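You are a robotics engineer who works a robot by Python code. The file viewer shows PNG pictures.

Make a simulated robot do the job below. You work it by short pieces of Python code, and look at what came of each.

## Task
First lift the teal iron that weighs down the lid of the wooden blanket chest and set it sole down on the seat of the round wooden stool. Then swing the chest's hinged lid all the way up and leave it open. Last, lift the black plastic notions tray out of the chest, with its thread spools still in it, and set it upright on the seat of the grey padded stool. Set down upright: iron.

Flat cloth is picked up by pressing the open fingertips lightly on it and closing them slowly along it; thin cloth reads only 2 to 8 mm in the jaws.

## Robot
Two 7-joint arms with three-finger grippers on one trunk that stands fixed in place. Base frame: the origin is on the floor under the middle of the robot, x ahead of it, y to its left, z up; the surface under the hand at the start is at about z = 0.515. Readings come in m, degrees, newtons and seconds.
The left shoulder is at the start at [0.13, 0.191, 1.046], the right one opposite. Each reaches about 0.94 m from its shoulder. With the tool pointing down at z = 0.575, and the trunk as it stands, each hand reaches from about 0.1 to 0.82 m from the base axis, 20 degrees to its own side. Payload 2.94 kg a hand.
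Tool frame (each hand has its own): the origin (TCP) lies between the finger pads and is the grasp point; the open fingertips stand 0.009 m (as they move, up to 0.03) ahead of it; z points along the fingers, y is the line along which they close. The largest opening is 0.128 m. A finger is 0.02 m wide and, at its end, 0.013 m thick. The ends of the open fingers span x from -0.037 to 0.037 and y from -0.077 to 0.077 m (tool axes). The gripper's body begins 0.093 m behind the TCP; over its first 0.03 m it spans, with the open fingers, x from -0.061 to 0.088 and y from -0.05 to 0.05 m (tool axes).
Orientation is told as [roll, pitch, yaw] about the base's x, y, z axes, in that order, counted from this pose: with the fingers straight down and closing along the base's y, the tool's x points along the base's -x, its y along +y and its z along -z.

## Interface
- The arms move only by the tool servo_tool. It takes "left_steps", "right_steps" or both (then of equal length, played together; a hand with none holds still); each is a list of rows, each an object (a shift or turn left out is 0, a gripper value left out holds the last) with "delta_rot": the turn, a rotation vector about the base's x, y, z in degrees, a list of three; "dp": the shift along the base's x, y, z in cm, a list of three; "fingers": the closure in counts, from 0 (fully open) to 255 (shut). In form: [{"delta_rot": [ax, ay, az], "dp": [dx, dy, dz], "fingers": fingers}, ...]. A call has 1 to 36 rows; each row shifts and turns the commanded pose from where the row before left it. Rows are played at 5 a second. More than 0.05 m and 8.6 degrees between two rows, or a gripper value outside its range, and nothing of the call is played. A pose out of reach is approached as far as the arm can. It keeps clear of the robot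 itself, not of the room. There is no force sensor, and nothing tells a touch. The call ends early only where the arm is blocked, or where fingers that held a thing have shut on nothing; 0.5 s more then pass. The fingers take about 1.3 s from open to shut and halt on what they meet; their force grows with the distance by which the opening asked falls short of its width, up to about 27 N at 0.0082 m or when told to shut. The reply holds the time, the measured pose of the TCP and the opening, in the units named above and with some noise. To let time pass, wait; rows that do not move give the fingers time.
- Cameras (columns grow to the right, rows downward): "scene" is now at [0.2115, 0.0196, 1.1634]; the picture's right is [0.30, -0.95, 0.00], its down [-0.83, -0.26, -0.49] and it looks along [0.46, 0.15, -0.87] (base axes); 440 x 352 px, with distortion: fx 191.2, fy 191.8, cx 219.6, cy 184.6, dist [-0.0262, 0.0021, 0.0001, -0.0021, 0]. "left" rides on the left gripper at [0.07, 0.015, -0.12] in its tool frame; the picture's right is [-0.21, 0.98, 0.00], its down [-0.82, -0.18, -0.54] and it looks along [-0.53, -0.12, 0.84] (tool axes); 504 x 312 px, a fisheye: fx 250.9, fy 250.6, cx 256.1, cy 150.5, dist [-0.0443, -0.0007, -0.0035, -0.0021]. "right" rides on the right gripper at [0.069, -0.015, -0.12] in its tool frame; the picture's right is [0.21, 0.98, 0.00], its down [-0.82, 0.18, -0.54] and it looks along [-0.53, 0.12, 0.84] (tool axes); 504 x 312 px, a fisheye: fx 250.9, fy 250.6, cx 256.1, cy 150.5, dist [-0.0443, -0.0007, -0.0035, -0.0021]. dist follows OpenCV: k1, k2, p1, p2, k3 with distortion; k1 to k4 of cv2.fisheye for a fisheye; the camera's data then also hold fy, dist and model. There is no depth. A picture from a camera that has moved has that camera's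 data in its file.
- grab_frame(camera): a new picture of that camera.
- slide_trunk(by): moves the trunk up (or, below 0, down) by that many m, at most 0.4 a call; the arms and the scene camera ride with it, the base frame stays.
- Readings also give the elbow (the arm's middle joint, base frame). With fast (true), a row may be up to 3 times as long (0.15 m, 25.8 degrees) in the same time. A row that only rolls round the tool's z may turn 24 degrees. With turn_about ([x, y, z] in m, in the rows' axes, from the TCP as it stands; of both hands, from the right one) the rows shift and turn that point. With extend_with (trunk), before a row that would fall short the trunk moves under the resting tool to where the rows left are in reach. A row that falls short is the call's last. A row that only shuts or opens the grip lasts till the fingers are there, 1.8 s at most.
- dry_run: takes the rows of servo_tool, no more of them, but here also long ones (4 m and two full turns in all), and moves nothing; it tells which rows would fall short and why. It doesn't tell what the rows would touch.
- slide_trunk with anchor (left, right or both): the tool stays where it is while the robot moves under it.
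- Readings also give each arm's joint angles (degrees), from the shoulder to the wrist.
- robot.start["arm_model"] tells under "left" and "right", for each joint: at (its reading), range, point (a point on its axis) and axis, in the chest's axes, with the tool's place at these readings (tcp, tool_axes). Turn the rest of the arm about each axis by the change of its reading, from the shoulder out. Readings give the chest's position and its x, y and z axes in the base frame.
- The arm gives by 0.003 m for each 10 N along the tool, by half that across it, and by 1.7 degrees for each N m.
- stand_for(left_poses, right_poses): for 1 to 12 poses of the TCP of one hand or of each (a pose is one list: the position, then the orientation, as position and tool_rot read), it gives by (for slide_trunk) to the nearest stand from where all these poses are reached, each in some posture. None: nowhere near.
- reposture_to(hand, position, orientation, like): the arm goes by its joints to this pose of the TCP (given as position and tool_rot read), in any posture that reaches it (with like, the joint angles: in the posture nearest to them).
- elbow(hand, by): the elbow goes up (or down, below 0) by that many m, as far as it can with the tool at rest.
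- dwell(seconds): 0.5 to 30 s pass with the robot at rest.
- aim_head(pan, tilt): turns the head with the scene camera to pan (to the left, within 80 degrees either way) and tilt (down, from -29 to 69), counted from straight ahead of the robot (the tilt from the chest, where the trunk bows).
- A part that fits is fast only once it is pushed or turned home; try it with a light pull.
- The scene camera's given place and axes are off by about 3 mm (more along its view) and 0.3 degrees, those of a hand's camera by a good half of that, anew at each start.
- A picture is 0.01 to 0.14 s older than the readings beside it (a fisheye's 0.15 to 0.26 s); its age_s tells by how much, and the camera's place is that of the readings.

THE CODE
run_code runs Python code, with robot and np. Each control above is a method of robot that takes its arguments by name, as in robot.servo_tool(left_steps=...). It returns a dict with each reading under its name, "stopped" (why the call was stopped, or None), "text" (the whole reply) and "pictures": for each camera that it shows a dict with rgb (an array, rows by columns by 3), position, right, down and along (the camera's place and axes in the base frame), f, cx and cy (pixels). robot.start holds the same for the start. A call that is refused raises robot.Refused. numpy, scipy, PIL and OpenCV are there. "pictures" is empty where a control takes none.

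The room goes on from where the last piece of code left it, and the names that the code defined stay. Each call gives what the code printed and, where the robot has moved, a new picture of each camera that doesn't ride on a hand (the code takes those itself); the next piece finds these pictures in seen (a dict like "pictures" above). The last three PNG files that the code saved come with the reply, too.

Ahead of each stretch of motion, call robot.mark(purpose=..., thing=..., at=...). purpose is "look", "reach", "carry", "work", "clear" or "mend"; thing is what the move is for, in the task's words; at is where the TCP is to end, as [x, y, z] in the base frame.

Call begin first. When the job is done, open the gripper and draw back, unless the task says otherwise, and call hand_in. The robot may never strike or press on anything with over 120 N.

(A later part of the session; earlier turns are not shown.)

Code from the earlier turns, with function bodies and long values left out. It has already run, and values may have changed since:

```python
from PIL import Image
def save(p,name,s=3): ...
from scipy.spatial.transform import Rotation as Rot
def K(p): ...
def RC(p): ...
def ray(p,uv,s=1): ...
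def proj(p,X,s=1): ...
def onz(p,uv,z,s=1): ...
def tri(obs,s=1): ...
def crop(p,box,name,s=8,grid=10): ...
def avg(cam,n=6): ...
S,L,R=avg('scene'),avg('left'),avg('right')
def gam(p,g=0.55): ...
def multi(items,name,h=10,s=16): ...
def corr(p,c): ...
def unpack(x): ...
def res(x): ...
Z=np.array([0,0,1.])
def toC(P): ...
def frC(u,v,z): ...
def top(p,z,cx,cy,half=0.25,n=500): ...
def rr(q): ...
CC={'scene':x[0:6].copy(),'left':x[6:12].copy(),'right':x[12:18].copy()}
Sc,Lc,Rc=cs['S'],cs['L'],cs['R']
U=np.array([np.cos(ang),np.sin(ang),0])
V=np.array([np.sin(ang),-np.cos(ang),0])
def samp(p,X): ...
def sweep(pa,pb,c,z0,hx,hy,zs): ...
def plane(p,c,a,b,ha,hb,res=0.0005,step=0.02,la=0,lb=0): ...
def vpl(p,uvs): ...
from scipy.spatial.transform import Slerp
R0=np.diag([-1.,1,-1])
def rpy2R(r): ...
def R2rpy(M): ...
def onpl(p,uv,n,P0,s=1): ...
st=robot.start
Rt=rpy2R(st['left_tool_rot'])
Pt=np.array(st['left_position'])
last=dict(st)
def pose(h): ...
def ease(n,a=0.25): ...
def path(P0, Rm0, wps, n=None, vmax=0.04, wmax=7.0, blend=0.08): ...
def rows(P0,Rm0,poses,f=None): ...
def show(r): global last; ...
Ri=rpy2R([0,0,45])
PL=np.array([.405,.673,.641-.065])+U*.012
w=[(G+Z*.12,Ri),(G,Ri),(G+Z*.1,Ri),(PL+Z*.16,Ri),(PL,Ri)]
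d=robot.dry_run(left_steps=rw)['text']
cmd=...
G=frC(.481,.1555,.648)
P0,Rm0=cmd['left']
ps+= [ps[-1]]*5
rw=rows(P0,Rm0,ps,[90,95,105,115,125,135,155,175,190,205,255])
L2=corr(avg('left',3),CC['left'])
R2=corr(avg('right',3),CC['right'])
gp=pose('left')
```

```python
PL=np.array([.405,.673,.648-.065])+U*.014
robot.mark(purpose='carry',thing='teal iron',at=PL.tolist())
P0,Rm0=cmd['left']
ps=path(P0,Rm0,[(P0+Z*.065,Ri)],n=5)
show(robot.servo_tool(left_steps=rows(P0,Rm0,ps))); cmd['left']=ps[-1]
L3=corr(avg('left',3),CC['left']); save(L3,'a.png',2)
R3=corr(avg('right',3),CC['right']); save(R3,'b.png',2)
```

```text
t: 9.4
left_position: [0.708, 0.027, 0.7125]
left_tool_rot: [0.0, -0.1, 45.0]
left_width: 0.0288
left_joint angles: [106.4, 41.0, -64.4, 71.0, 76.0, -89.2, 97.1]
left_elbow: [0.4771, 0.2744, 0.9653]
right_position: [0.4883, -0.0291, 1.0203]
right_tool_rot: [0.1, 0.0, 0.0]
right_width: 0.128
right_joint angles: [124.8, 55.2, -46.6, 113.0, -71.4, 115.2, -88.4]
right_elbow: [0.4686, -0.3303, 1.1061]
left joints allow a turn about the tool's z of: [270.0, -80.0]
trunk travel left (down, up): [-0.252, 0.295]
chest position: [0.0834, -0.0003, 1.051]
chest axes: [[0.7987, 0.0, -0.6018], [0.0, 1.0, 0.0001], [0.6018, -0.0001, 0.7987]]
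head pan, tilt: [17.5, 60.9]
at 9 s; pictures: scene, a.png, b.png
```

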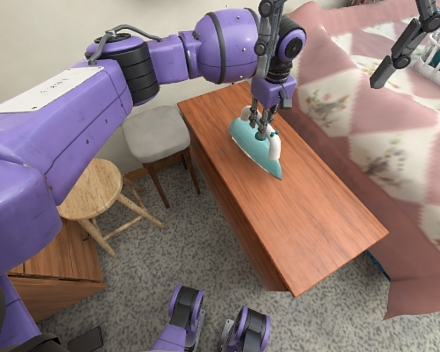

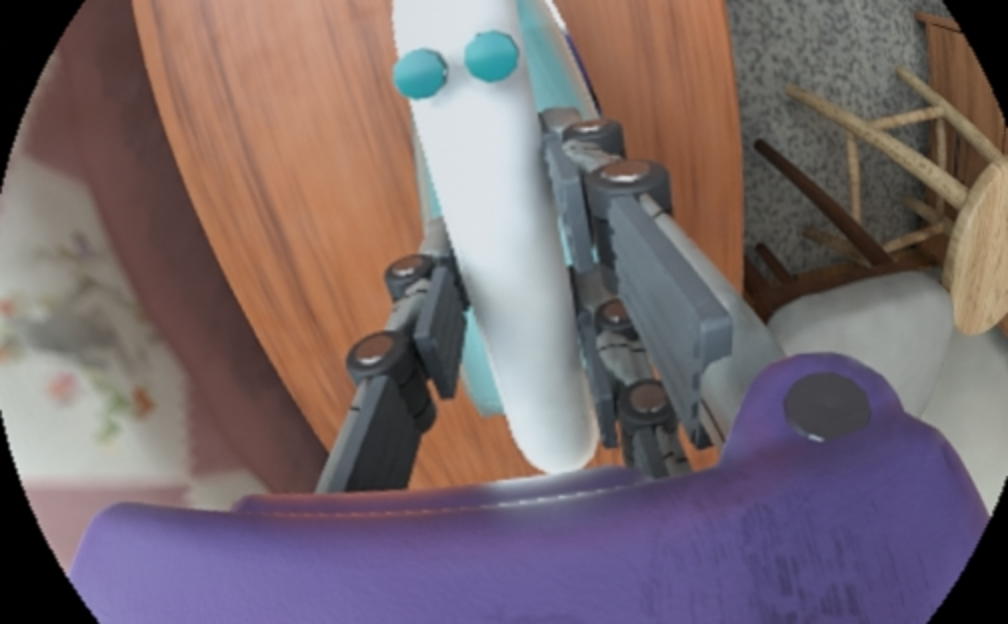

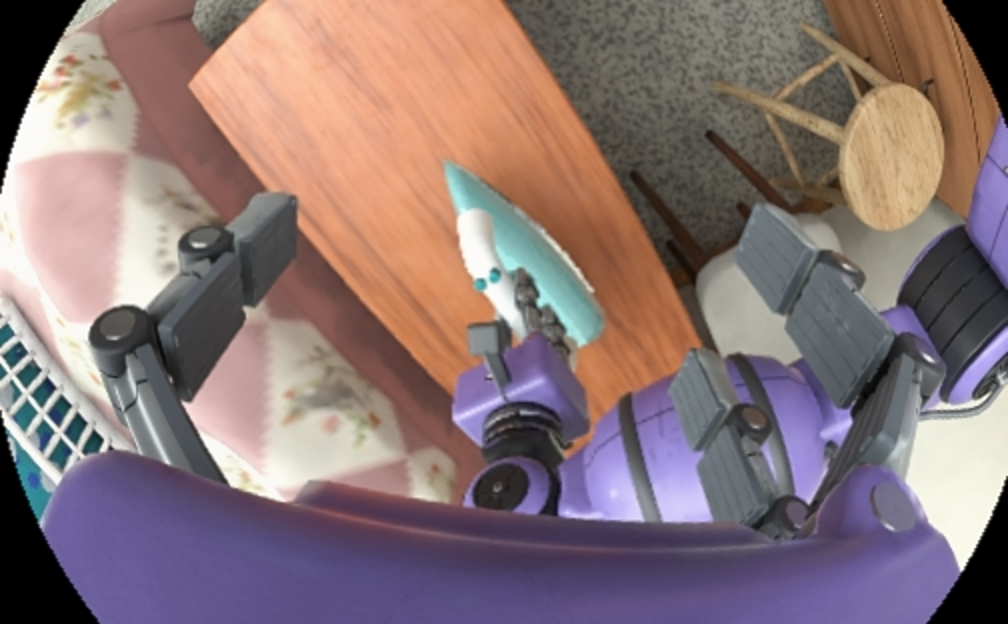

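```python
AM=robot.start['arm_model']
def fk(h,q,dz=0):
    m=AM[h]; Rm=np.eye(3); t=np.zeros(3); pts=[];axs=[]
    for i in range(7):
        p=np.array(m['point'][i]);a=np.array(m['axis'][i]);a/=np.linalg.norm(a)
        pts.append(Rm@p+t);axs.append(Rm@a)
        Q=Rot.from_rotvec(a*np.radians(q[i]-m['at'][i])).as_matrix()
        t=t+Rm@(p-Q@p);Rm=Rm@Q
    C=np.array(last['chest axes']).T; c=np.array(last['chest position'])+Z*dz
    return C@(Rm@np.array(m['tcp'])+t)+c, C@Rm@np.array(m['tool_axes']).T, np.array(pts)@C.T+c, np.array(axs)@C.T
P,Rm,pts,axs=fk('left',last['left_joint angles']); print(P,R2rpy(Rm),pts)
def ik(h,q,Pt,Rt,dz=0,it=40):
    q=np.array(q,float); rg=np.array(AM[h]['range'])
    for k in range(it):
        P,Rm,pts,axs=fk(h,q,dz); e=np.r_[Pt-P,.3*Rot.from_matrix(Rt@Rm.T).as_rotvec()]
        if np.linalg.norm(e)<2e-4: break
        J=np.vstack([np.cross(axs,P-pts).T,.3*axs.T])
        for _ in range(3):
            dq=np.degrees(J.T@np.linalg.solve(J@J.T+1e-4*np.eye(6),e))
            bad=((q<=rg[:,0])&(dq<0))|((q>=rg[:,1])&(dq>0))
            if not bad.any(): break
            J[:,bad]=0
        q=np.clip(q+dq*min(1,10/max(abs(dq).max(),1e-9)),rg[:,0],rg[:,1])
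    return q,np.linalg.norm(e)
def sim(h,ps,q=None,dz=0,every=3):
    q=last[h+'_joint angles'] if q is None else q
    for i,(P,Rm) in enumerate(ps):
        q,e=ik(h,q,P,Rm,dz); pts=fk(h,q,dz)[2]
        if i%every==0 or i==len(ps)-1: print(i,q.round(0),'e%.3f'%e,'tcp',toC(P).round(2),'elb',toC(pts[3]).round(2),'wr',toC(pts[5]).round(2))
    return q
P0,Rm0=cmd['left']
ps=path(P0,Rm0,[(frC(.56,-.2,.735),Ri),(PL+Z*.11,Ri),(PL+Z*.03,Ri)],vmax=.038)
sim('left',ps); print(len(ps),robot.dry_run(left_steps=rows(P0,Rm0,ps))['text'])
```

```text
[0.707  0.0271 0.7124] [ 0.1866  0.0708 44.9889] [[0.0994 0.1253 1.039 ]
 [0.1318 0.1901 1.0476]
 [0.2324 0.2239 1.0218]
 [0.4776 0.2732 0.9638]
 [0.5674 0.2071 0.9543]
 [0.7078 0.0267 0.9504]
 [0.7075 0.0268 0.8954]]
0 [106.  42. -64.  72.  76. -89.  97.] e0.000 tcp [0.48 0.15 0.71] elb [ 0.49 -0.18  0.96] wr [0.48 0.15 0.95]
3 [103.  48. -63.  81.  77. -89.  99.] e0.000 tcp [0.49 0.11 0.72] elb [ 0.52 -0.22  0.96] wr [0.49 0.11 0.95]
6 [ 97.  63. -61.  98.  79. -88. 101.] e0.000 tcp [0.51 0.01 0.72] elb [ 0.54 -0.32  0.98] wr [0.51 0.01 0.96]
9 [ 88.  80. -58. 111.  83. -83.  97.] e0.000 tcp [ 0.54 -0.09  0.73] elb [ 0.55 -0.43  1.01] wr [ 0.54 -0.09  0.97]
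12 [ 79.  98. -56. 117.  89. -72.  87.] e0.000 tcp [ 0.57 -0.2   0.73] elb [ 0.52 -0.52  1.07] wr [ 0.57 -0.2   0.97]
15 [ 71. 111. -60. 112.  97. -59.  70.] e0.000 tcp [ 0.62 -0.3   0.72] elb [ 0.49 -0.56  1.13] wr [ 0.62 -0.3   0.96]
18 [ 66. 116. -67. 101. 109. -51.  48.] e0.000 tcp [ 0.67 -0.39  0.71] elb [ 0.47 -0.57  1.15] wr [ 0.67 -0.39  0.95]
21 [ 64. 115. -75.  85. 123. -49.  24.] e0.000 tcp [ 0.72 -0.49  0.7 ] elb [ 0.47 -0.57  1.14] wr [ 0.72 -0.49  0.93]
24 [ 62. 107. -79.  75. 128. -45.  17.] e0.000 tcp [ 0.74 -0.51  0.64] elb [ 0.49 -0.57  1.1 ] wr [ 0.74 -0.51  0.87]
27 [ 62. 105. -80.  73. 128. -43.  17.] e0.000 tcp [ 0.74 -0.51  0.61] elb [ 0.5  -0.56  1.08] wr [ 0.74 -0.51  0.85]
28 every row is in reach
at 9 s; pictures: scene
```

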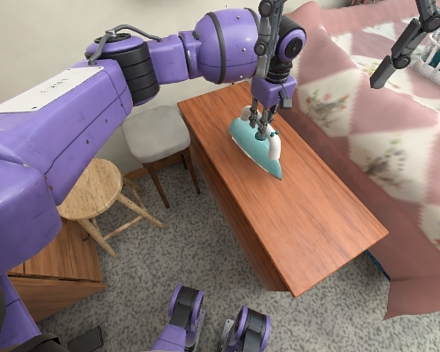

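```python
robot.mark(purpose='carry',thing='teal iron',at=PL.tolist())
show(robot.servo_tool(left_steps=rows(P0,Rm0,ps))); cmd['left']=ps[-1]; print(ps[-1][0])
L4=corr(avg('left',4),CC['left']); save(L4,'a.png',3)
R4=corr(avg('right',3),CC['right']); save(R4,'b.png',2)
S4=corr(avg('scene',3),CC['scene']); save(S4,'c.png',3)
```

```text
t: 13.0
left_position: [0.5004, 0.3856, 0.7265]
left_tool_rot: [-0.6, 0.3, 44.7]
left_width: 0.0288
left_joint angles: [82.4, 105.0, -66.0, 115.7, 92.2, -64.4, 79.7]
left_elbow: [0.2335, 0.5358, 1.1058]
right_position: [0.4871, -0.0289, 1.0206]
right_tool_rot: [0.1, 0.1, -0.1]
right_width: 0.128
right_joint angles: [124.6, 55.2, -46.6, 113.1, -71.4, 115.2, -88.5]
right_elbow: [0.4648, -0.3277, 1.1102]
left joints allow a turn about the tool's z of: [250.0, -90.0]
trunk travel left (down, up): [-0.253, 0.294]
chest position: [0.0841, 0.001, 1.0534]
chest axes: [[0.7994, -0.0003, -0.6008], [-0.0001, 1.0, -0.0006], [0.6008, 0.0006, 0.7994]]
head pan, tilt: [17.5, 60.9]
stopped in row 16 (left hand): the arm was blocked (arm near the robot's body); the commanded pose is now the measured one
[0.4149 0.6829 0.613 ]
at 13 s; pictures: scene, a.png, b.png, c.png
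```

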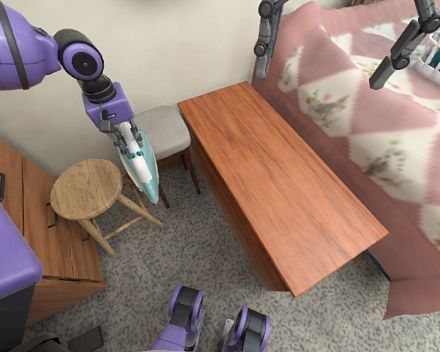

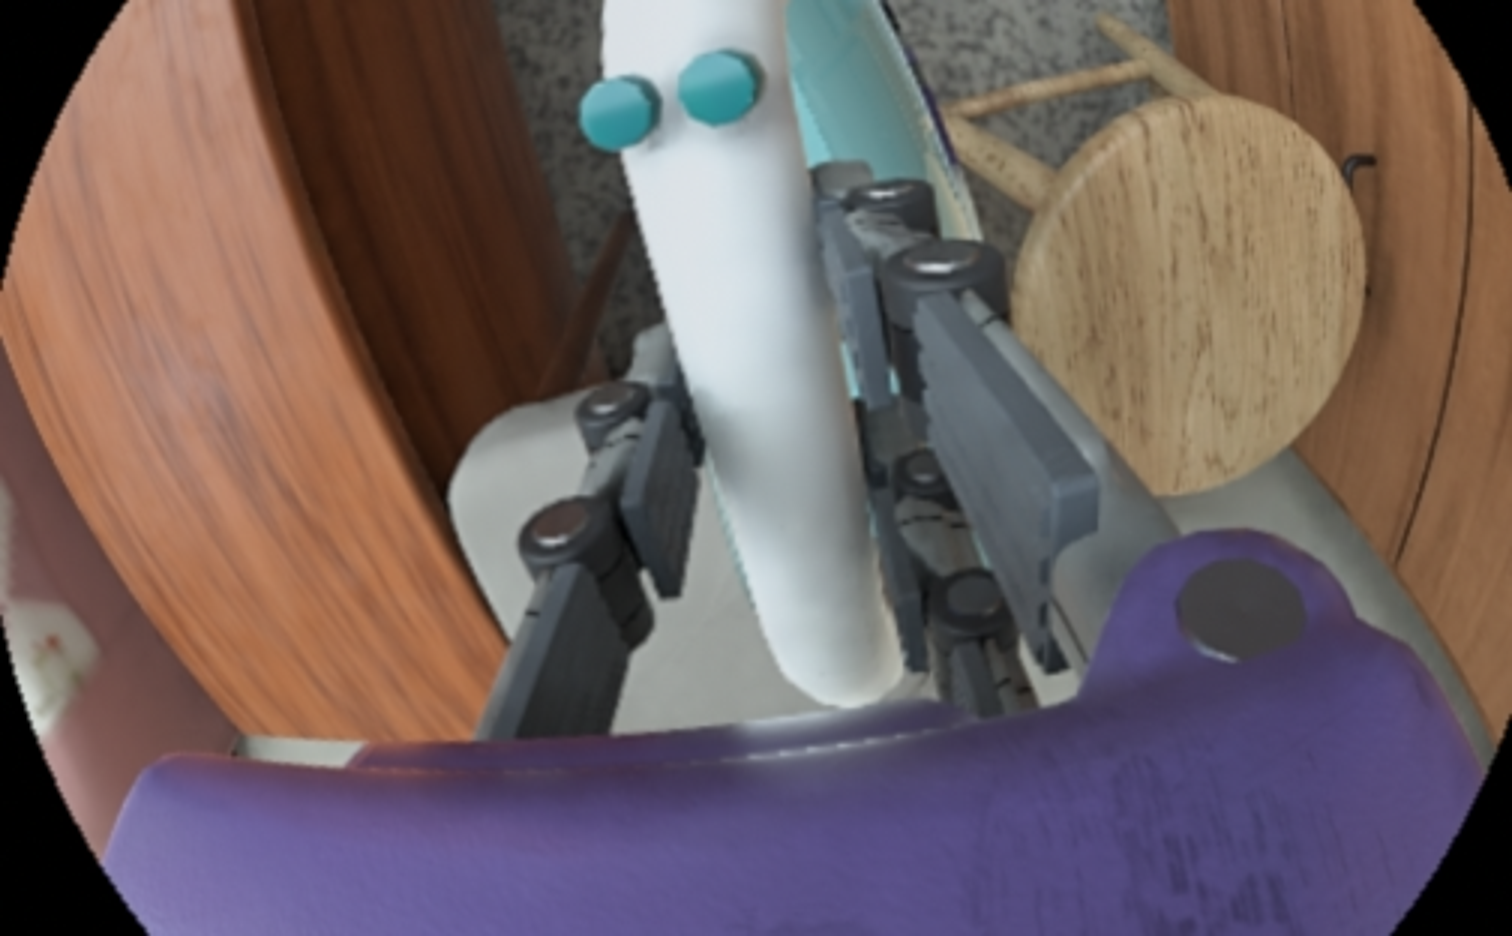

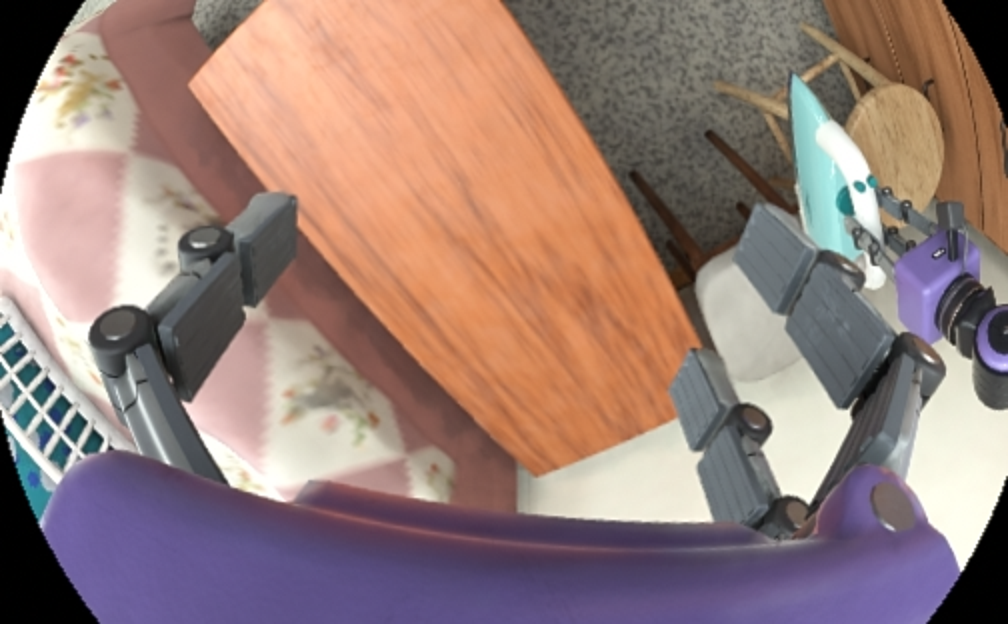

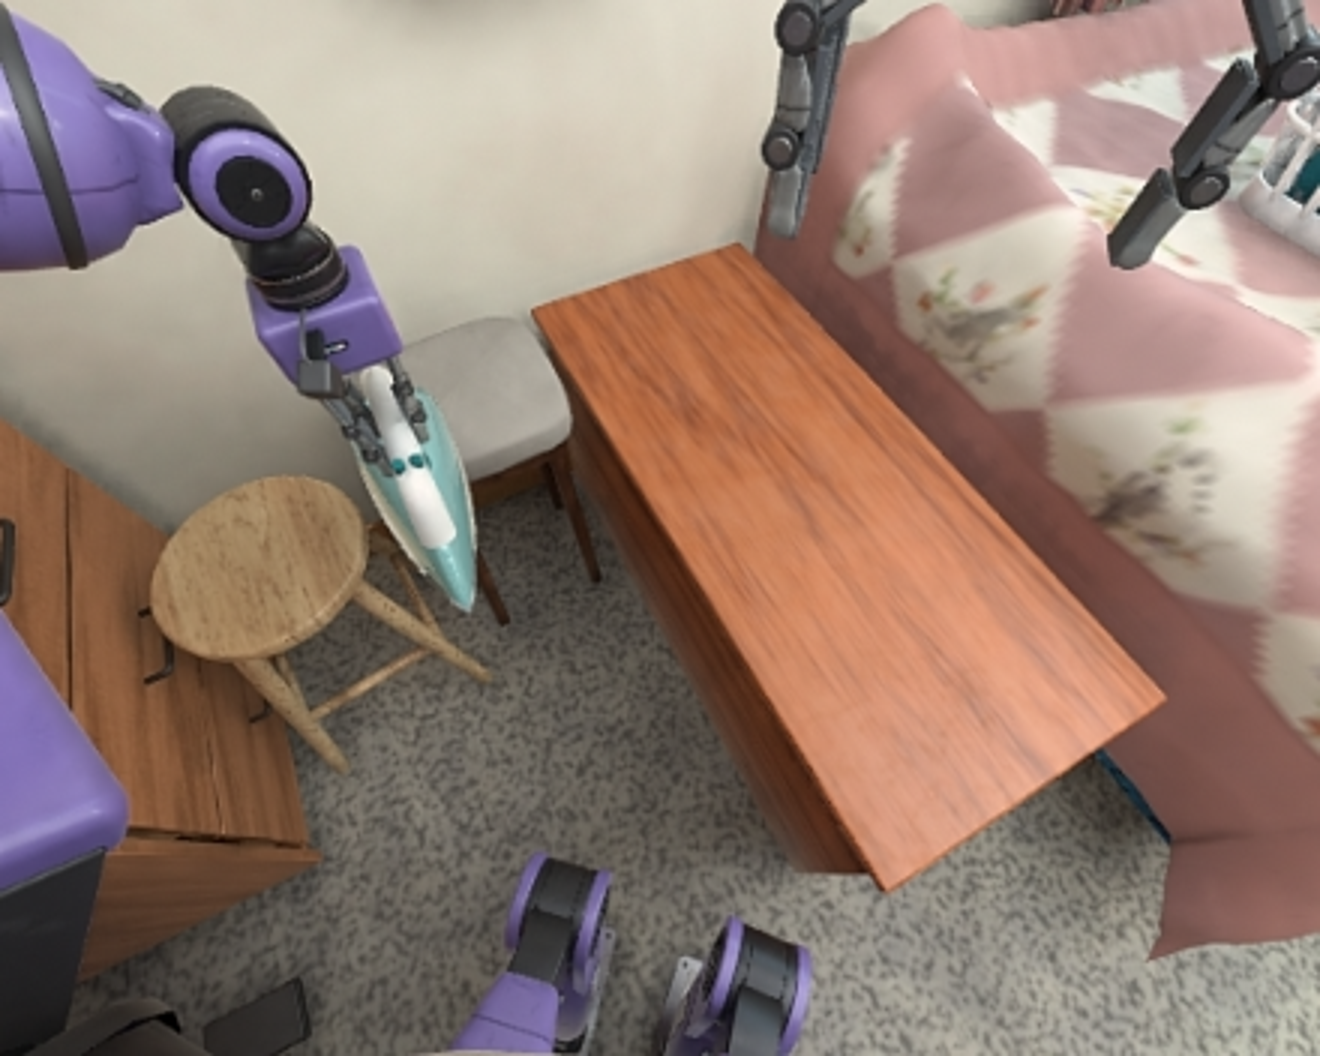

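```python
cmd['left']=pose('left')
crop(L3,(180,0,340,240),'/tmp/1.bmp',4);crop(L4,(180,0,340,240),'/tmp/2.bmp',4)
Image.fromarray(np.hstack([np.array(Image.open('/tmp/%d.bmp'%i)) for i in (1,2)])).save('a.png')
crop(S4,(100,110,170,210),'/tmp/1.bmp',9);crop(R4,(380,25,460,125),'/tmp/2.bmp',9)
Image.fromarray(np.hstack([np.array(Image.open('/tmp/%d.bmp'%i)) for i in (1,2)])).save('b.png')
Image.fromarray(plane(gam(L4),frC(.62,0,.47),-U,Z,.2,.1,la=-.62,lb=.47,step=.02,res=.0004)).save('c.png')
P0,Rm0=cmd['left']
ps=path(P0,Rm0,[(PL+Z*.11,Ri),(PL+Z*.03,Ri)],vmax=.03)
sim('left',ps); print(len(ps),robot.dry_run(left_steps=rows(P0,Rm0,ps))['text'])
```

```text
0 [ 82. 105. -66. 116.  92. -64.  79.] e0.000 tcp [ 0.59 -0.25  0.73] elb [ 0.51 -0.54  1.11] wr [ 0.59 -0.25  0.96]
3 [ 79. 110. -69. 112.  96. -59.  69.] e0.000 tcp [ 0.62 -0.3   0.72] elb [ 0.49 -0.56  1.13] wr [ 0.62 -0.3   0.96]
6 [ 75. 115. -74. 104. 105. -52.  53.] e0.000 tcp [ 0.66 -0.37  0.71] elb [ 0.47 -0.57  1.15] wr [ 0.66 -0.38  0.95]
9 [ 73. 116. -80.  92. 116. -49.  34.] e0.000 tcp [ 0.7  -0.45  0.7 ] elb [ 0.47 -0.58  1.15] wr [ 0.7  -0.45  0.94]
12 [ 71. 112. -85.  79. 126. -47.  19.] e0.000 tcp [ 0.74 -0.51  0.67] elb [ 0.48 -0.57  1.13] wr [ 0.74 -0.51  0.91]
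15 [ 69. 105. -88.  74. 129. -43.  17.] e0.000 tcp [ 0.74 -0.51  0.62] elb [ 0.5  -0.56  1.09] wr [ 0.74 -0.51  0.85]
16 [ 68. 105. -88.  74. 129. -42.  16.] e0.000 tcp [ 0.74 -0.51  0.61] elb [ 0.5  -0.56  1.09] wr [ 0.74 -0.51  0.85]
17 every row is in reach
at 13 s; pictures: scene, a.png, b.png, c.png
```

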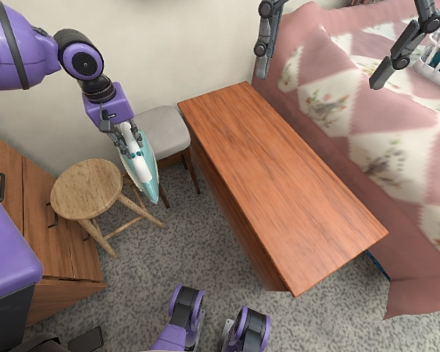

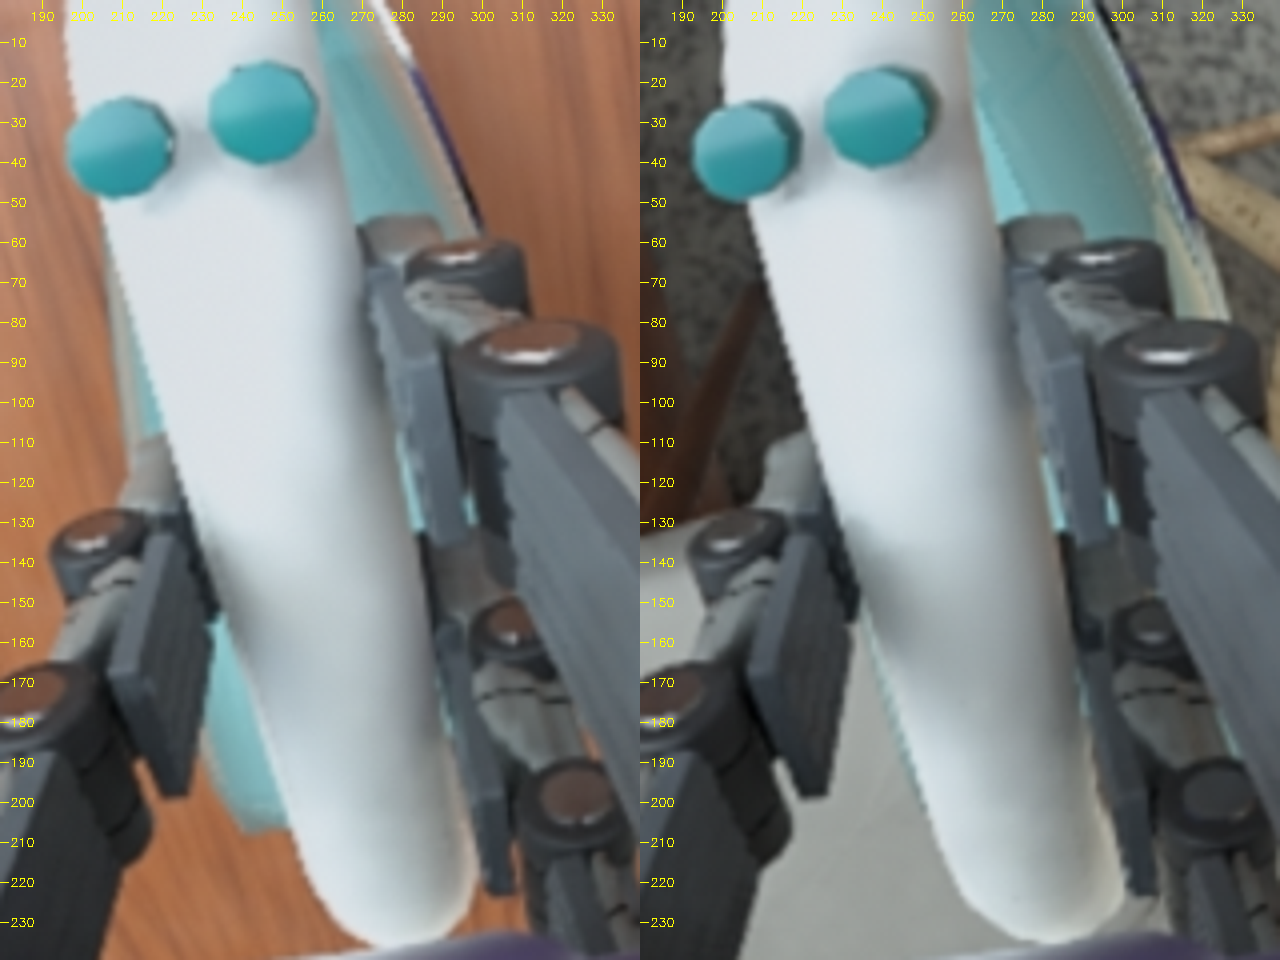

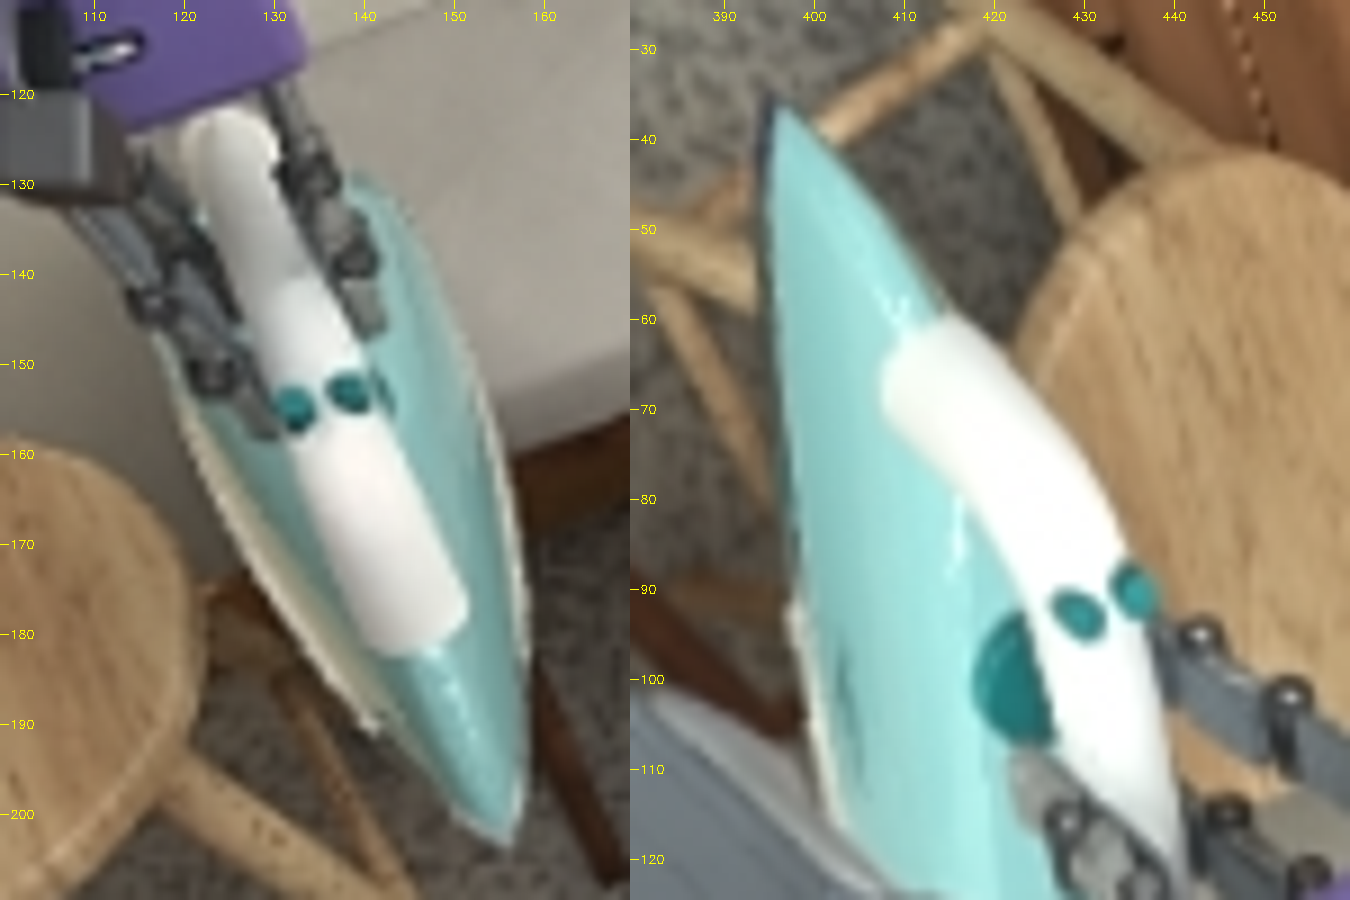

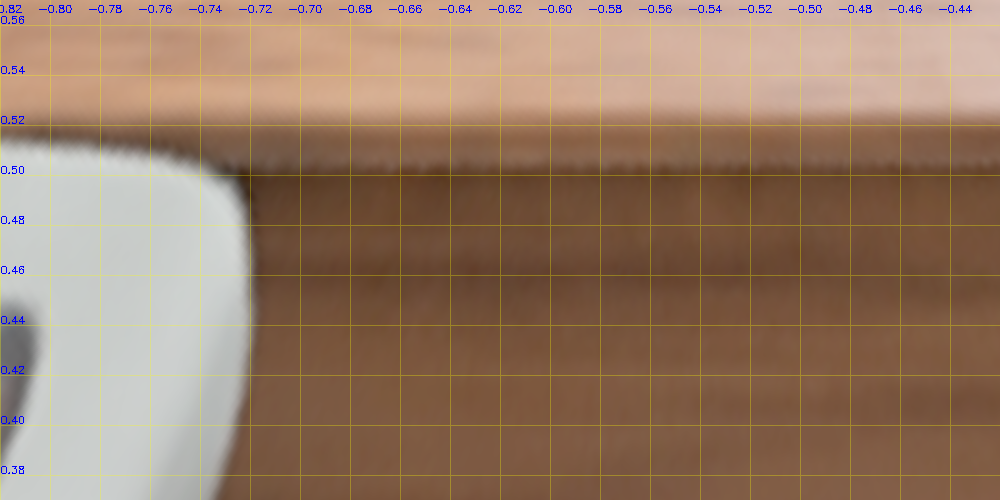

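```python
Pn,Rn=pose('left')
tip0=gp[1].T@(frC(.3194,.153,.526)-gp[0]); print('tip before',tip0)
t=tri([(S4,(155.6,204)),(R4,(395.8,35.8))]); print(t,Rn.T@(t[0]-Pn))
# sole edge in the hand camera
A=gp[1].T@(onz(L2,(289.5,30),.520)-gp[0]); B=gp[1].T@(onz(L2,(297.5,50),.520)-gp[0]); print(A,B)
hc=np.array([0,0,.007])
for a in (6,7,8,9,10):
    Q=Rot.from_euler('x',-a,degrees=True).as_matrix(); print(a,proj(L4,[Pn+Rn@(hc+Q@(X-hc)) for X in (A,B)]).round(1).tolist(), (hc+Q@(tip0-hc)))
def swivel(h,q,dzE,dz=0):
    q=np.array(q,float); P,Rm,pts,axs=fk(h,q,dz); z0=pts[3][2]
    for k in range(300):
        P1,_,pts,axs=fk(h,q,dz)
        if (pts[3][2]-z0-dzE)*np.sign(dzE)>0: break
        J=np.vstack([np.cross(axs,P1-pts).T,axs.T]); n=np.linalg.svd(J)[2][-1]
        s=np.sign((fk(h,q+n*.1,dz)[2][3][2]-pts[3][2])*dzE); q,_=ik(h,q+n*s,P,Rm,dz)
    return q
Rl=Rn@Rot.from_euler('x',8.5,degrees=True).as_matrix(); print(R2rpy(Rl),Rl[:,2]@V)
ps=path(P0,Rm0,[(frC(.66,-.39,.68),Rl),(PL+Z*.03,Rl)],vmax=.03)
for de in (-.08,-.14):
    q=swivel('left',last['left_joint angles'],de); sim('left',ps,q)
crop(L4,(280,10,330,70),'a.png',12,5)
```

```text
tip before [0.1622 0.0002 0.1222]
(array([0.3745, 0.2787, 0.6087]), [0.0011, 0.0011]) [0.1641 0.0138 0.1185]
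[0.0438 0.0404 0.1285] [0.0218 0.0446 0.1285]
6 [[300.5, 28.5], [308.3, 48.9]] [0.1622 0.0123 0.1216]
7 [[302.6, 28.3], [310.5, 48.8]] [0.1622 0.0143 0.1213]
8 [[304.8, 28.1], [312.7, 48.7]] [0.1622 0.0162 0.1211]
9 [[307.0, 27.9], [314.8, 48.6]] [0.1622 0.0182 0.1208]
10 [[309.2, 27.7], [317.0, 48.5]] [0.1622 0.0202 0.1204]
[-9.1  0.3 44.7] 0.1581251753686735
0 [ 37.  93. -10. 113.  85. -79.  79.] e0.000 tcp [ 0.59 -0.25  0.73] elb [ 0.5  -0.57  1.03] wr [ 0.59 -0.25  0.96]
3 [  7.  99.   9. 109.  92. -64.  68.] e0.000 tcp [ 0.62 -0.3   0.71] elb [ 0.48 -0.6   1.07] wr [ 0.62 -0.32  0.95]
6 [ -5.  88.  22. 100.  91. -65.  52.] e0.000 tcp [ 0.65 -0.37  0.68] elb [ 0.44 -0.64  1.03] wr [ 0.65 -0.4   0.92]
9 [ -3.  84.  20.  87.  94. -65.  36.] e0.000 tcp [ 0.69 -0.44  0.65] elb [ 0.43 -0.65  1.  ] wr [ 0.69 -0.48  0.89]
12 [  5.  81.  13.  71.  97. -66.  21.] e0.000 tcp [ 0.73 -0.5   0.62] elb [ 0.43 -0.64  0.97] wr [ 0.73 -0.54  0.85]
14 [  8.  80.  12.  68.  97. -67.  18.] e0.000 tcp [ 0.74 -0.51  0.61] elb [ 0.44 -0.64  0.97] wr [ 0.74 -0.55  0.85]
0 [ 34.  82.  -0. 113.  79. -90.  77.] e0.000 tcp [ 0.59 -0.25  0.73] elb [ 0.49 -0.57  0.96] wr [ 0.59 -0.25  0.96]
3 [ 17.  82.  13. 109.  80. -83.  67.] e0.000 tcp [ 0.62 -0.3   0.71] elb [ 0.46 -0.61  0.97] wr [ 0.62 -0.32  0.95]
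6 [  6.  76.  24. 101.  81. -79.  51.] e0.000 tcp [ 0.65 -0.37  0.68] elb [ 0.42 -0.65  0.96] wr [ 0.65 -0.4   0.92]
9 [  5.  73.  26.  88.  83. -77.  35.] e0.000 tcp [ 0.69 -0.44  0.65] elb [ 0.41 -0.65  0.94] wr [ 0.69 -0.48  0.89]
12 [ 10.  72.  22.  72.  84. -76.  21.] e0.000 tcp [ 0.73 -0.5   0.62] elb [ 0.42 -0.64  0.93] wr [ 0.73 -0.54  0.85]
14 [ 12.  72.  21.  68.  84. -75.  18.] e0.000 tcp [ 0.74 -0.51  0.61] elb [ 0.42 -0.64  0.92] wr [ 0.74 -0.55  0.85]
at 13 s; pictures: a.png
```

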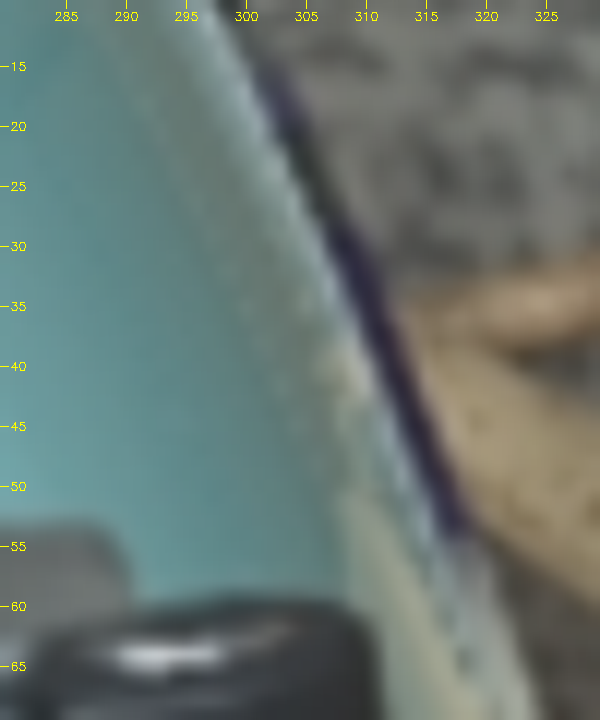

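```python
print([toC(onpl(p,uv,V,frC(0,-.72,0),3)) for p,uv in [(L4,(1488,760)),(L4,(1510,400)),(L4,(1470,90)),(Rc,(1470,90)),(Rc,(1510,220)),(Sc,(0,560)),(Sc,(0,825))]])
print(toC(tri([(Sc,(48.5*3+1,226.5*3+1)),(L4,(1375,160))],3)[0]))
ps=path(P0,Rm0,[(frC(.665,-.37,.685),Rl),(PL+Z*.03,Rl)],vmax=.025)
for de in (-.001,-.03,-.05):
    q=swivel('left',last['left_joint angles'],de); sim('left',ps,q)
print(len(ps),robot.dry_run(left_steps=rows(P0,Rm0,ps))['text'])
```

```text
[array([ 0.9885, -0.72  ,  0.7201]), array([ 0.751 , -0.72  ,  0.5772]), array([ 0.5507, -0.72  ,  0.5074]), array([ 0.5553, -0.72  ,  0.569 ]), array([ 0.7134, -0.72  ,  0.6079]), array([ 0.7442, -0.72  ,  0.5885]), array([ 0.4337, -0.72  ,  0.579 ])]
[ 0.632  -0.6954  0.4112]
0 [ 80. 105. -64. 115.  92. -64.  79.] e0.000 tcp [ 0.59 -0.24  0.73] elb [ 0.51 -0.54  1.11] wr [ 0.59 -0.25  0.96]
3 [ 76. 110. -67. 113.  96. -56.  70.] e0.000 tcp [ 0.61 -0.28  0.71] elb [ 0.49 -0.56  1.12] wr [ 0.61 -0.3   0.95]
6 [ 72. 114. -72. 106. 107. -45.  53.] e0.000 tcp [ 0.65 -0.34  0.69] elb [ 0.48 -0.57  1.14] wr [ 0.65 -0.37  0.93]
9 [ 70. 113. -78.  96. 122. -40.  33.] e0.000 tcp [ 0.68 -0.4   0.67] elb [ 0.48 -0.57  1.14] wr [ 0.68 -0.43  0.91]
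12 [ 67. 110. -84.  85. 136. -39.  15.] e0.000 tcp [ 0.71 -0.46  0.64] elb [ 0.49 -0.57  1.12] wr [ 0.71 -0.49  0.88]
15 [ 64. 106. -86.  72. 148. -41.  -0.] e0.000 tcp [ 0.73 -0.51  0.62] elb [ 0.5  -0.56  1.09] wr [ 0.73 -0.54  0.85]
17 [ 63. 105. -87.  70. 150. -42.  -2.] e0.000 tcp [ 0.74 -0.51  0.61] elb [ 0.5  -0.56  1.08] wr [ 0.74 -0.55  0.85]
0 [ 50. 101. -30. 114.  90. -70.  79.] e0.000 tcp [ 0.59 -0.24  0.73] elb [ 0.5  -0.55  1.08] wr [ 0.59 -0.25  0.96]
3 [ 43. 109. -32. 111.  97. -57.  70.] e0.000 tcp [ 0.61 -0.28  0.71] elb [ 0.49 -0.56  1.12] wr [ 0.61 -0.3   0.95]
6 [ 37. 115. -40. 104. 112. -42.  51.] e0.000 tcp [ 0.65 -0.34  0.69] elb [ 0.48 -0.56  1.15] wr [ 0.65 -0.37  0.93]
9 [ 36. 115. -48.  95. 127. -37.  31.] e0.000 tcp [ 0.68 -0.4   0.67] elb [ 0.48 -0.56  1.14] wr [ 0.68 -0.43  0.91]
12 [ 35. 110. -52.  84. 137. -39.  15.] e0.000 tcp [ 0.71 -0.46  0.64] elb [ 0.49 -0.57  1.12] wr [ 0.71 -0.49  0.88]
15 [ 34. 105. -53.  72. 143. -43.   4.] e0.000 tcp [ 0.73 -0.51  0.62] elb [ 0.49 -0.58  1.08] wr [ 0.73 -0.54  0.85]
17 [ 34. 103. -53.  69. 143. -44.   2.] e0.000 tcp [ 0.74 -0.51  0.61] elb [ 0.49 -0.58  1.07] wr [ 0.74 -0.55  0.85]
0 [ 42.  98. -19. 114.  88. -74.  79.] e0.000 tcp [ 0.59 -0.24  0.73] elb [ 0.5  -0.56  1.06] wr [ 0.59 -0.25  0.96]
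3 [ 30. 108. -18. 111.  97. -58.  70.] e0.000 tcp [ 0.61 -0.28  0.71] elb [ 0.49 -0.57  1.11] wr [ 0.61 -0.3   0.95]
6 [ 24. 117. -28. 104. 116. -40.  49.] e0.000 tcp [ 0.65 -0.34  0.69] elb [ 0.48 -0.55  1.16] wr [ 0.65 -0.37  0.93]
9 [ 26. 115. -38.  95. 130. -36.  29.] e0.000 tcp [ 0.68 -0.4   0.67] elb [ 0.48 -0.56  1.15] wr [ 0.68 -0.43  0.91]
12 [ 26. 110. -42.  83. 137. -39.  15.] e0.000 tcp [ 0.71 -0.46  0.64] elb [ 0.48 -0.57  1.12] wr [ 0.71 -0.49  0.88]
15 [ 26. 104. -43.  71. 140. -44.   5.] e0.000 tcp [ 0.73 -0.51  0.62] elb [ 0.49 -0.58  1.08] wr [ 0.73 -0.54  0.85]
17 [ 26. 102. -43.  69. 140. -45.   4.] e0.000 tcp [ 0.74 -0.51  0.61] elb [ 0.49 -0.58  1.07] wr [ 0.74 -0.55  0.85]
18 every row is in reach
at 13 s; pictures: scene
```

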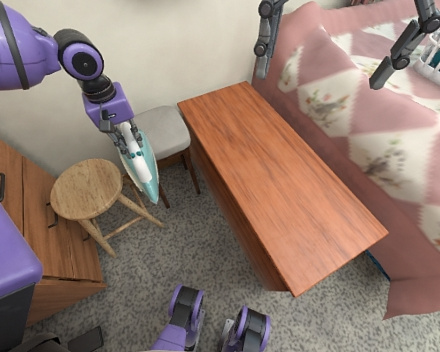

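```python
Rl=Ri@Rot.from_euler('x',8.3,degrees=True).as_matrix()
ps=path(P0,Rm0,[(frC(.665,-.37,.69),Rl),(PL+Z*.03,Rl)],vmax=.018)
robot.mark(purpose='carry',thing='teal iron',at=PL.tolist())
def go(h,ps,f=None,check=True,**kw):
    P0,Rm0=cmd[h]; rw=rows(P0,Rm0,ps,f)
    if check:
        d=robot.dry_run(**{h+'_steps':rw})['text']
        if 'every row' not in d: print('NOT RUN',d); return False
    r=robot.servo_tool(**{h+'_steps':rw},**kw); show(r)
    cmd[h]=pose(h) if r['stopped'] else ps[-1]
    print('cmd',toC(cmd[h][0]),'meas',toC(pose(h)[0]))
    return not r['stopped']
go('left',ps)
L5=corr(avg('left',4),CC['left']); save(L5,'a.png',3)
R5=corr(avg('right',3),CC['right']); crop(R5,(380,0,504,160),'b.png',6)
S5=corr(avg('scene',3),CC['scene']); crop(S5,(0,100,160,260),'c.png',6)
```

```text
t: 14.2
left_position: [0.4977, 0.3911, 0.7251]
left_tool_rot: [-0.7, 0.4, 44.8]
left_width: 0.0288
left_joint angles: [81.7, 105.5, -66.1, 115.4, 92.5, -63.5, 78.7]
left_elbow: [0.2272, 0.5384, 1.1058]
right_position: [0.4872, -0.0288, 1.0209]
right_tool_rot: [0.1, 0.0, 0.0]
right_width: 0.128
right_joint angles: [124.6, 55.2, -46.6, 113.0, -71.5, 115.2, -88.5]
right_elbow: [0.4648, -0.3277, 1.1102]
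left joints allow a turn about the tool's z of: [160.0, -90.0]
trunk travel left (down, up): [-0.253, 0.294]
chest position: [0.084, 0.0008, 1.0534]
chest axes: [[0.7995, -0.0003, -0.6007], [0.0, 1.0, -0.0005], [0.6007, 0.0004, 0.7995]]
head pan, tilt: [17.5, 60.9]
stopped in row 4 (left hand): the arm was blocked (arm near the robot's body); the commanded pose is now the measured one
cmd [ 0.5896 -0.2491  0.7251] meas [ 0.5896 -0.2491  0.7251]
at 14 s; pictures: scene, a.png, b.png, c.png
```

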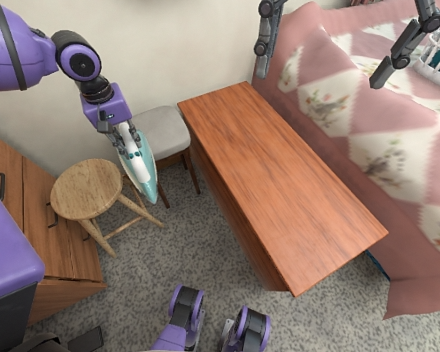

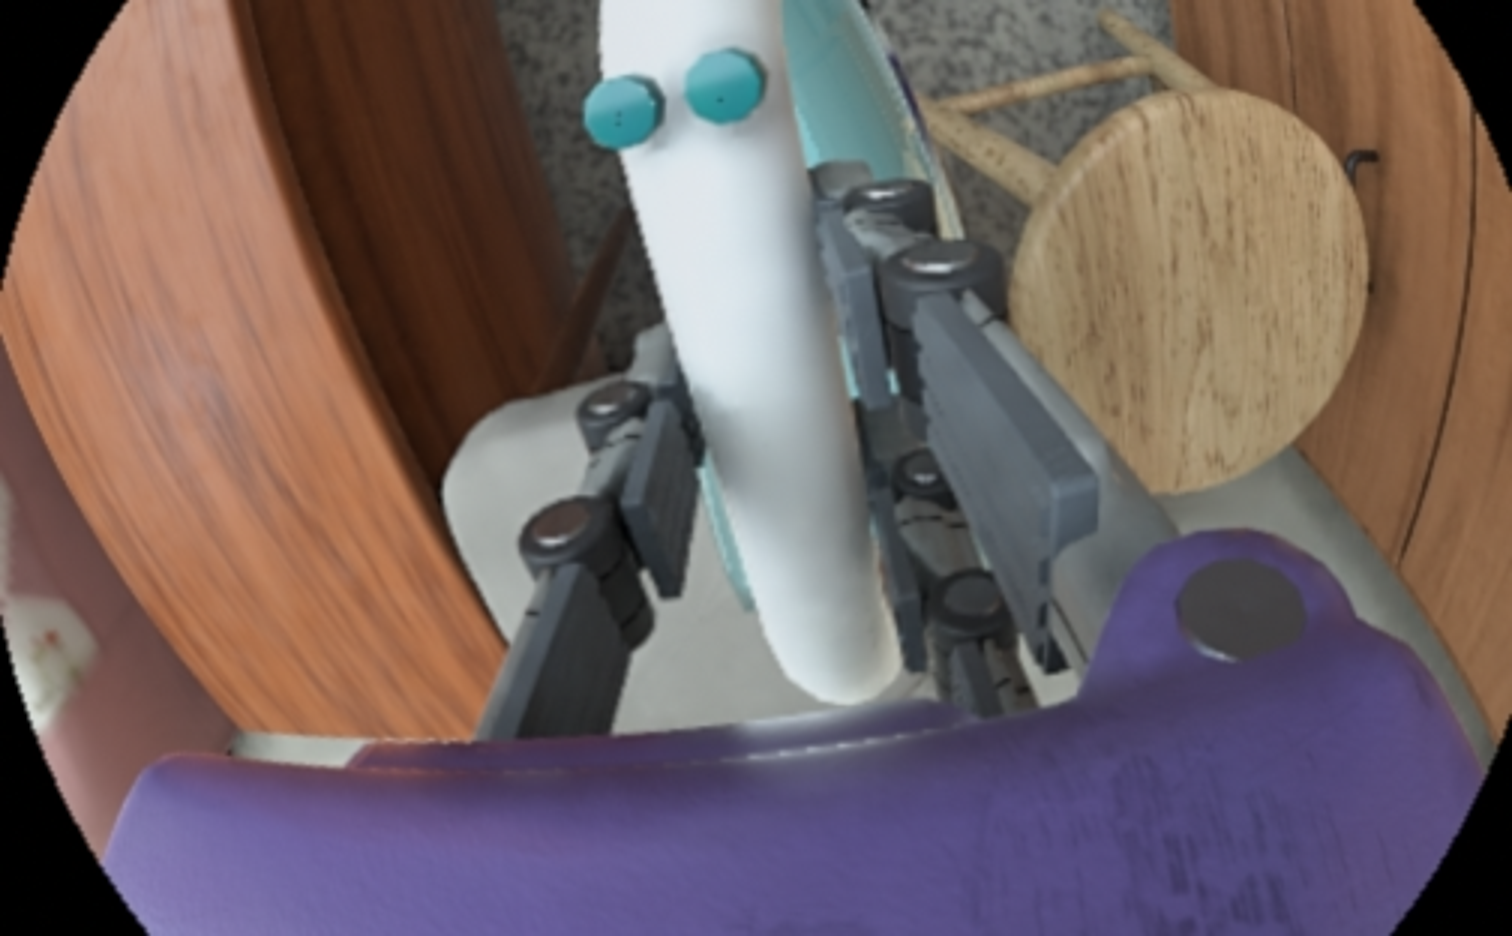

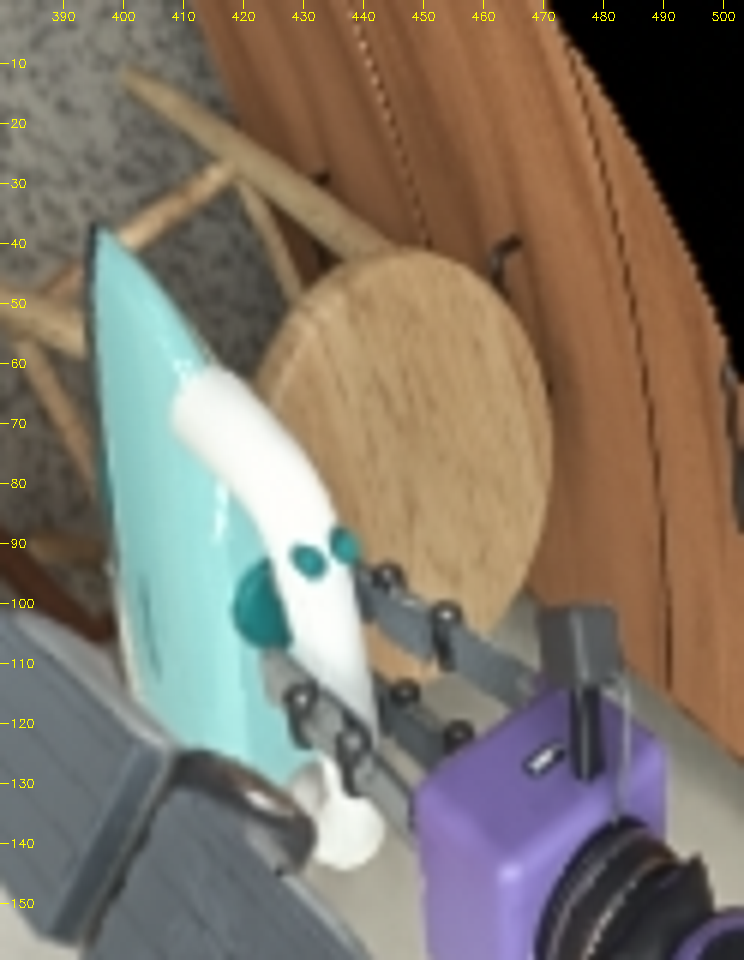

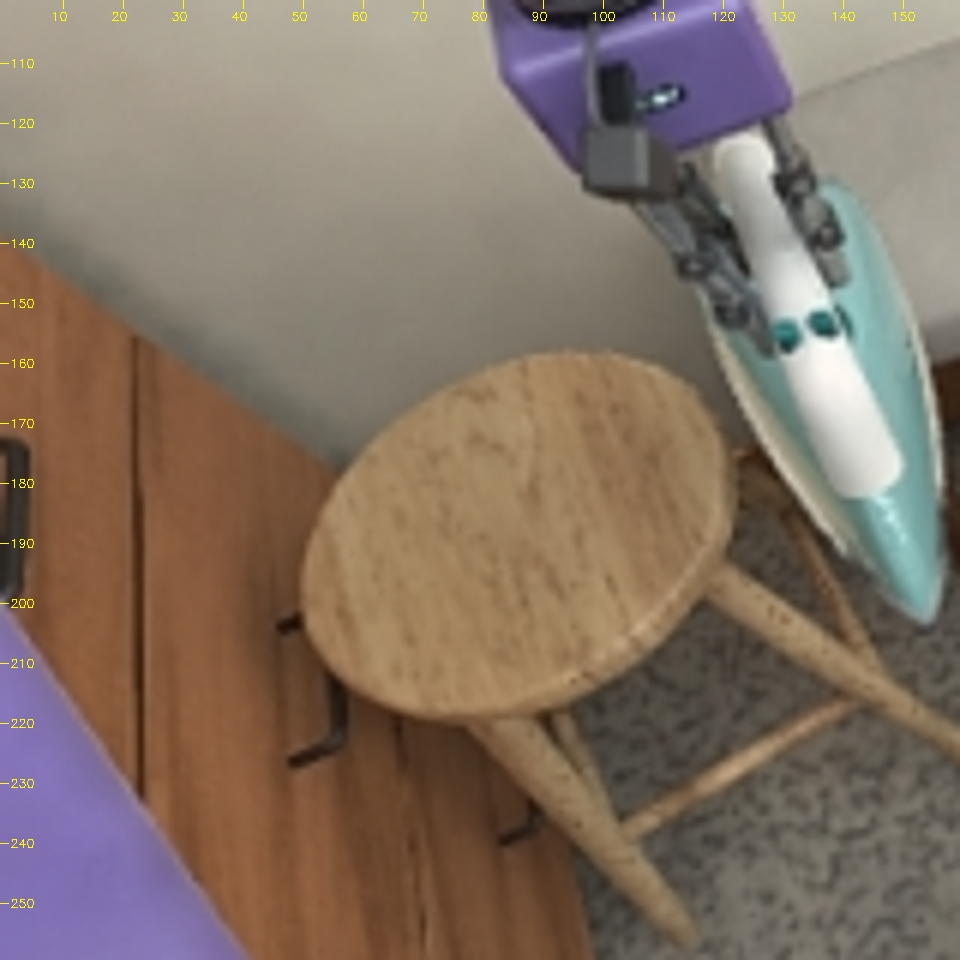

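```python
robot.mark(purpose='mend',thing='teal iron',at=list(last['left_position']))
show(robot.elbow(hand='left',by=-0.09)); cmd['left']=pose('left')
P0,Rm0=cmd['left']
PL=frC(.738,-.505,.583)
ps=path(P0,Rm0,[(frC(.675,-.37,.695),Ri),(PL+Z*.03,Ri)],vmax=.022)
sim('left',ps); print(len(ps),robot.dry_run(left_steps=rows(P0,Rm0,ps))['text'])
L5=corr(avg('left',2),CC['left']); save(L5,'a.png',2)
```

```text
t: 14.7
left_position: [0.4975, 0.3914, 0.7251]
left_tool_rot: [-0.7, 0.4, 44.8]
left_width: 0.0288
left_joint angles: [81.6, 105.5, -66.1, 115.4, 92.4, -63.5, 78.7]
left_elbow: [0.2272, 0.5384, 1.1058]
left hand out of reach, approached as far as the arm can: row 1
right_position: [0.4872, -0.0287, 1.0209]
right_tool_rot: [0.1, 0.0, 0.0]
right_width: 0.128
right_joint angles: [124.6, 55.2, -46.6, 113.0, -71.5, 115.2, -88.5]
right_elbow: [0.4648, -0.3277, 1.1102]
trunk travel left (down, up): [-0.253, 0.294]
chest position: [0.0839, 0.0009, 1.0534]
chest axes: [[0.7995, -0.0003, -0.6006], [0.0, 1.0, -0.0006], [0.6006, 0.0005, 0.7995]]
head pan, tilt: [17.5, 60.9]
0 [ 82. 106. -66. 115.  93. -63.  78.] e0.000 tcp [ 0.59 -0.25  0.72] elb [ 0.5  -0.54  1.11] wr [ 0.59 -0.25  0.96]
3 [ 79. 108. -68. 112.  95. -60.  72.] e0.000 tcp [ 0.61 -0.28  0.72] elb [ 0.5  -0.55  1.12] wr [ 0.61 -0.28  0.95]
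6 [ 76. 111. -71. 106. 100. -55.  61.] e0.000 tcp [ 0.65 -0.33  0.7 ] elb [ 0.49 -0.56  1.13] wr [ 0.65 -0.34  0.94]
9 [ 73. 111. -75.  98. 106. -50.  49.] e0.000 tcp [ 0.68 -0.39  0.68] elb [ 0.49 -0.57  1.13] wr [ 0.68 -0.39  0.92]
12 [ 70. 110. -79.  89. 113. -46.  37.] e0.000 tcp [ 0.71 -0.44  0.65] elb [ 0.49 -0.57  1.12] wr [ 0.71 -0.44  0.89]
15 [ 67. 106. -82.  78. 123. -43.  24.] e0.000 tcp [ 0.73 -0.49  0.62] elb [ 0.5  -0.56  1.09] wr [ 0.73 -0.49  0.86]
18 [ 65. 104. -83.  74. 127. -43.  19.] e0.000 tcp [ 0.74 -0.5   0.61] elb [ 0.5  -0.56  1.08] wr [ 0.74 -0.51  0.85]
19 every row is in reach
at 15 s; pictures: scene, a.png
```

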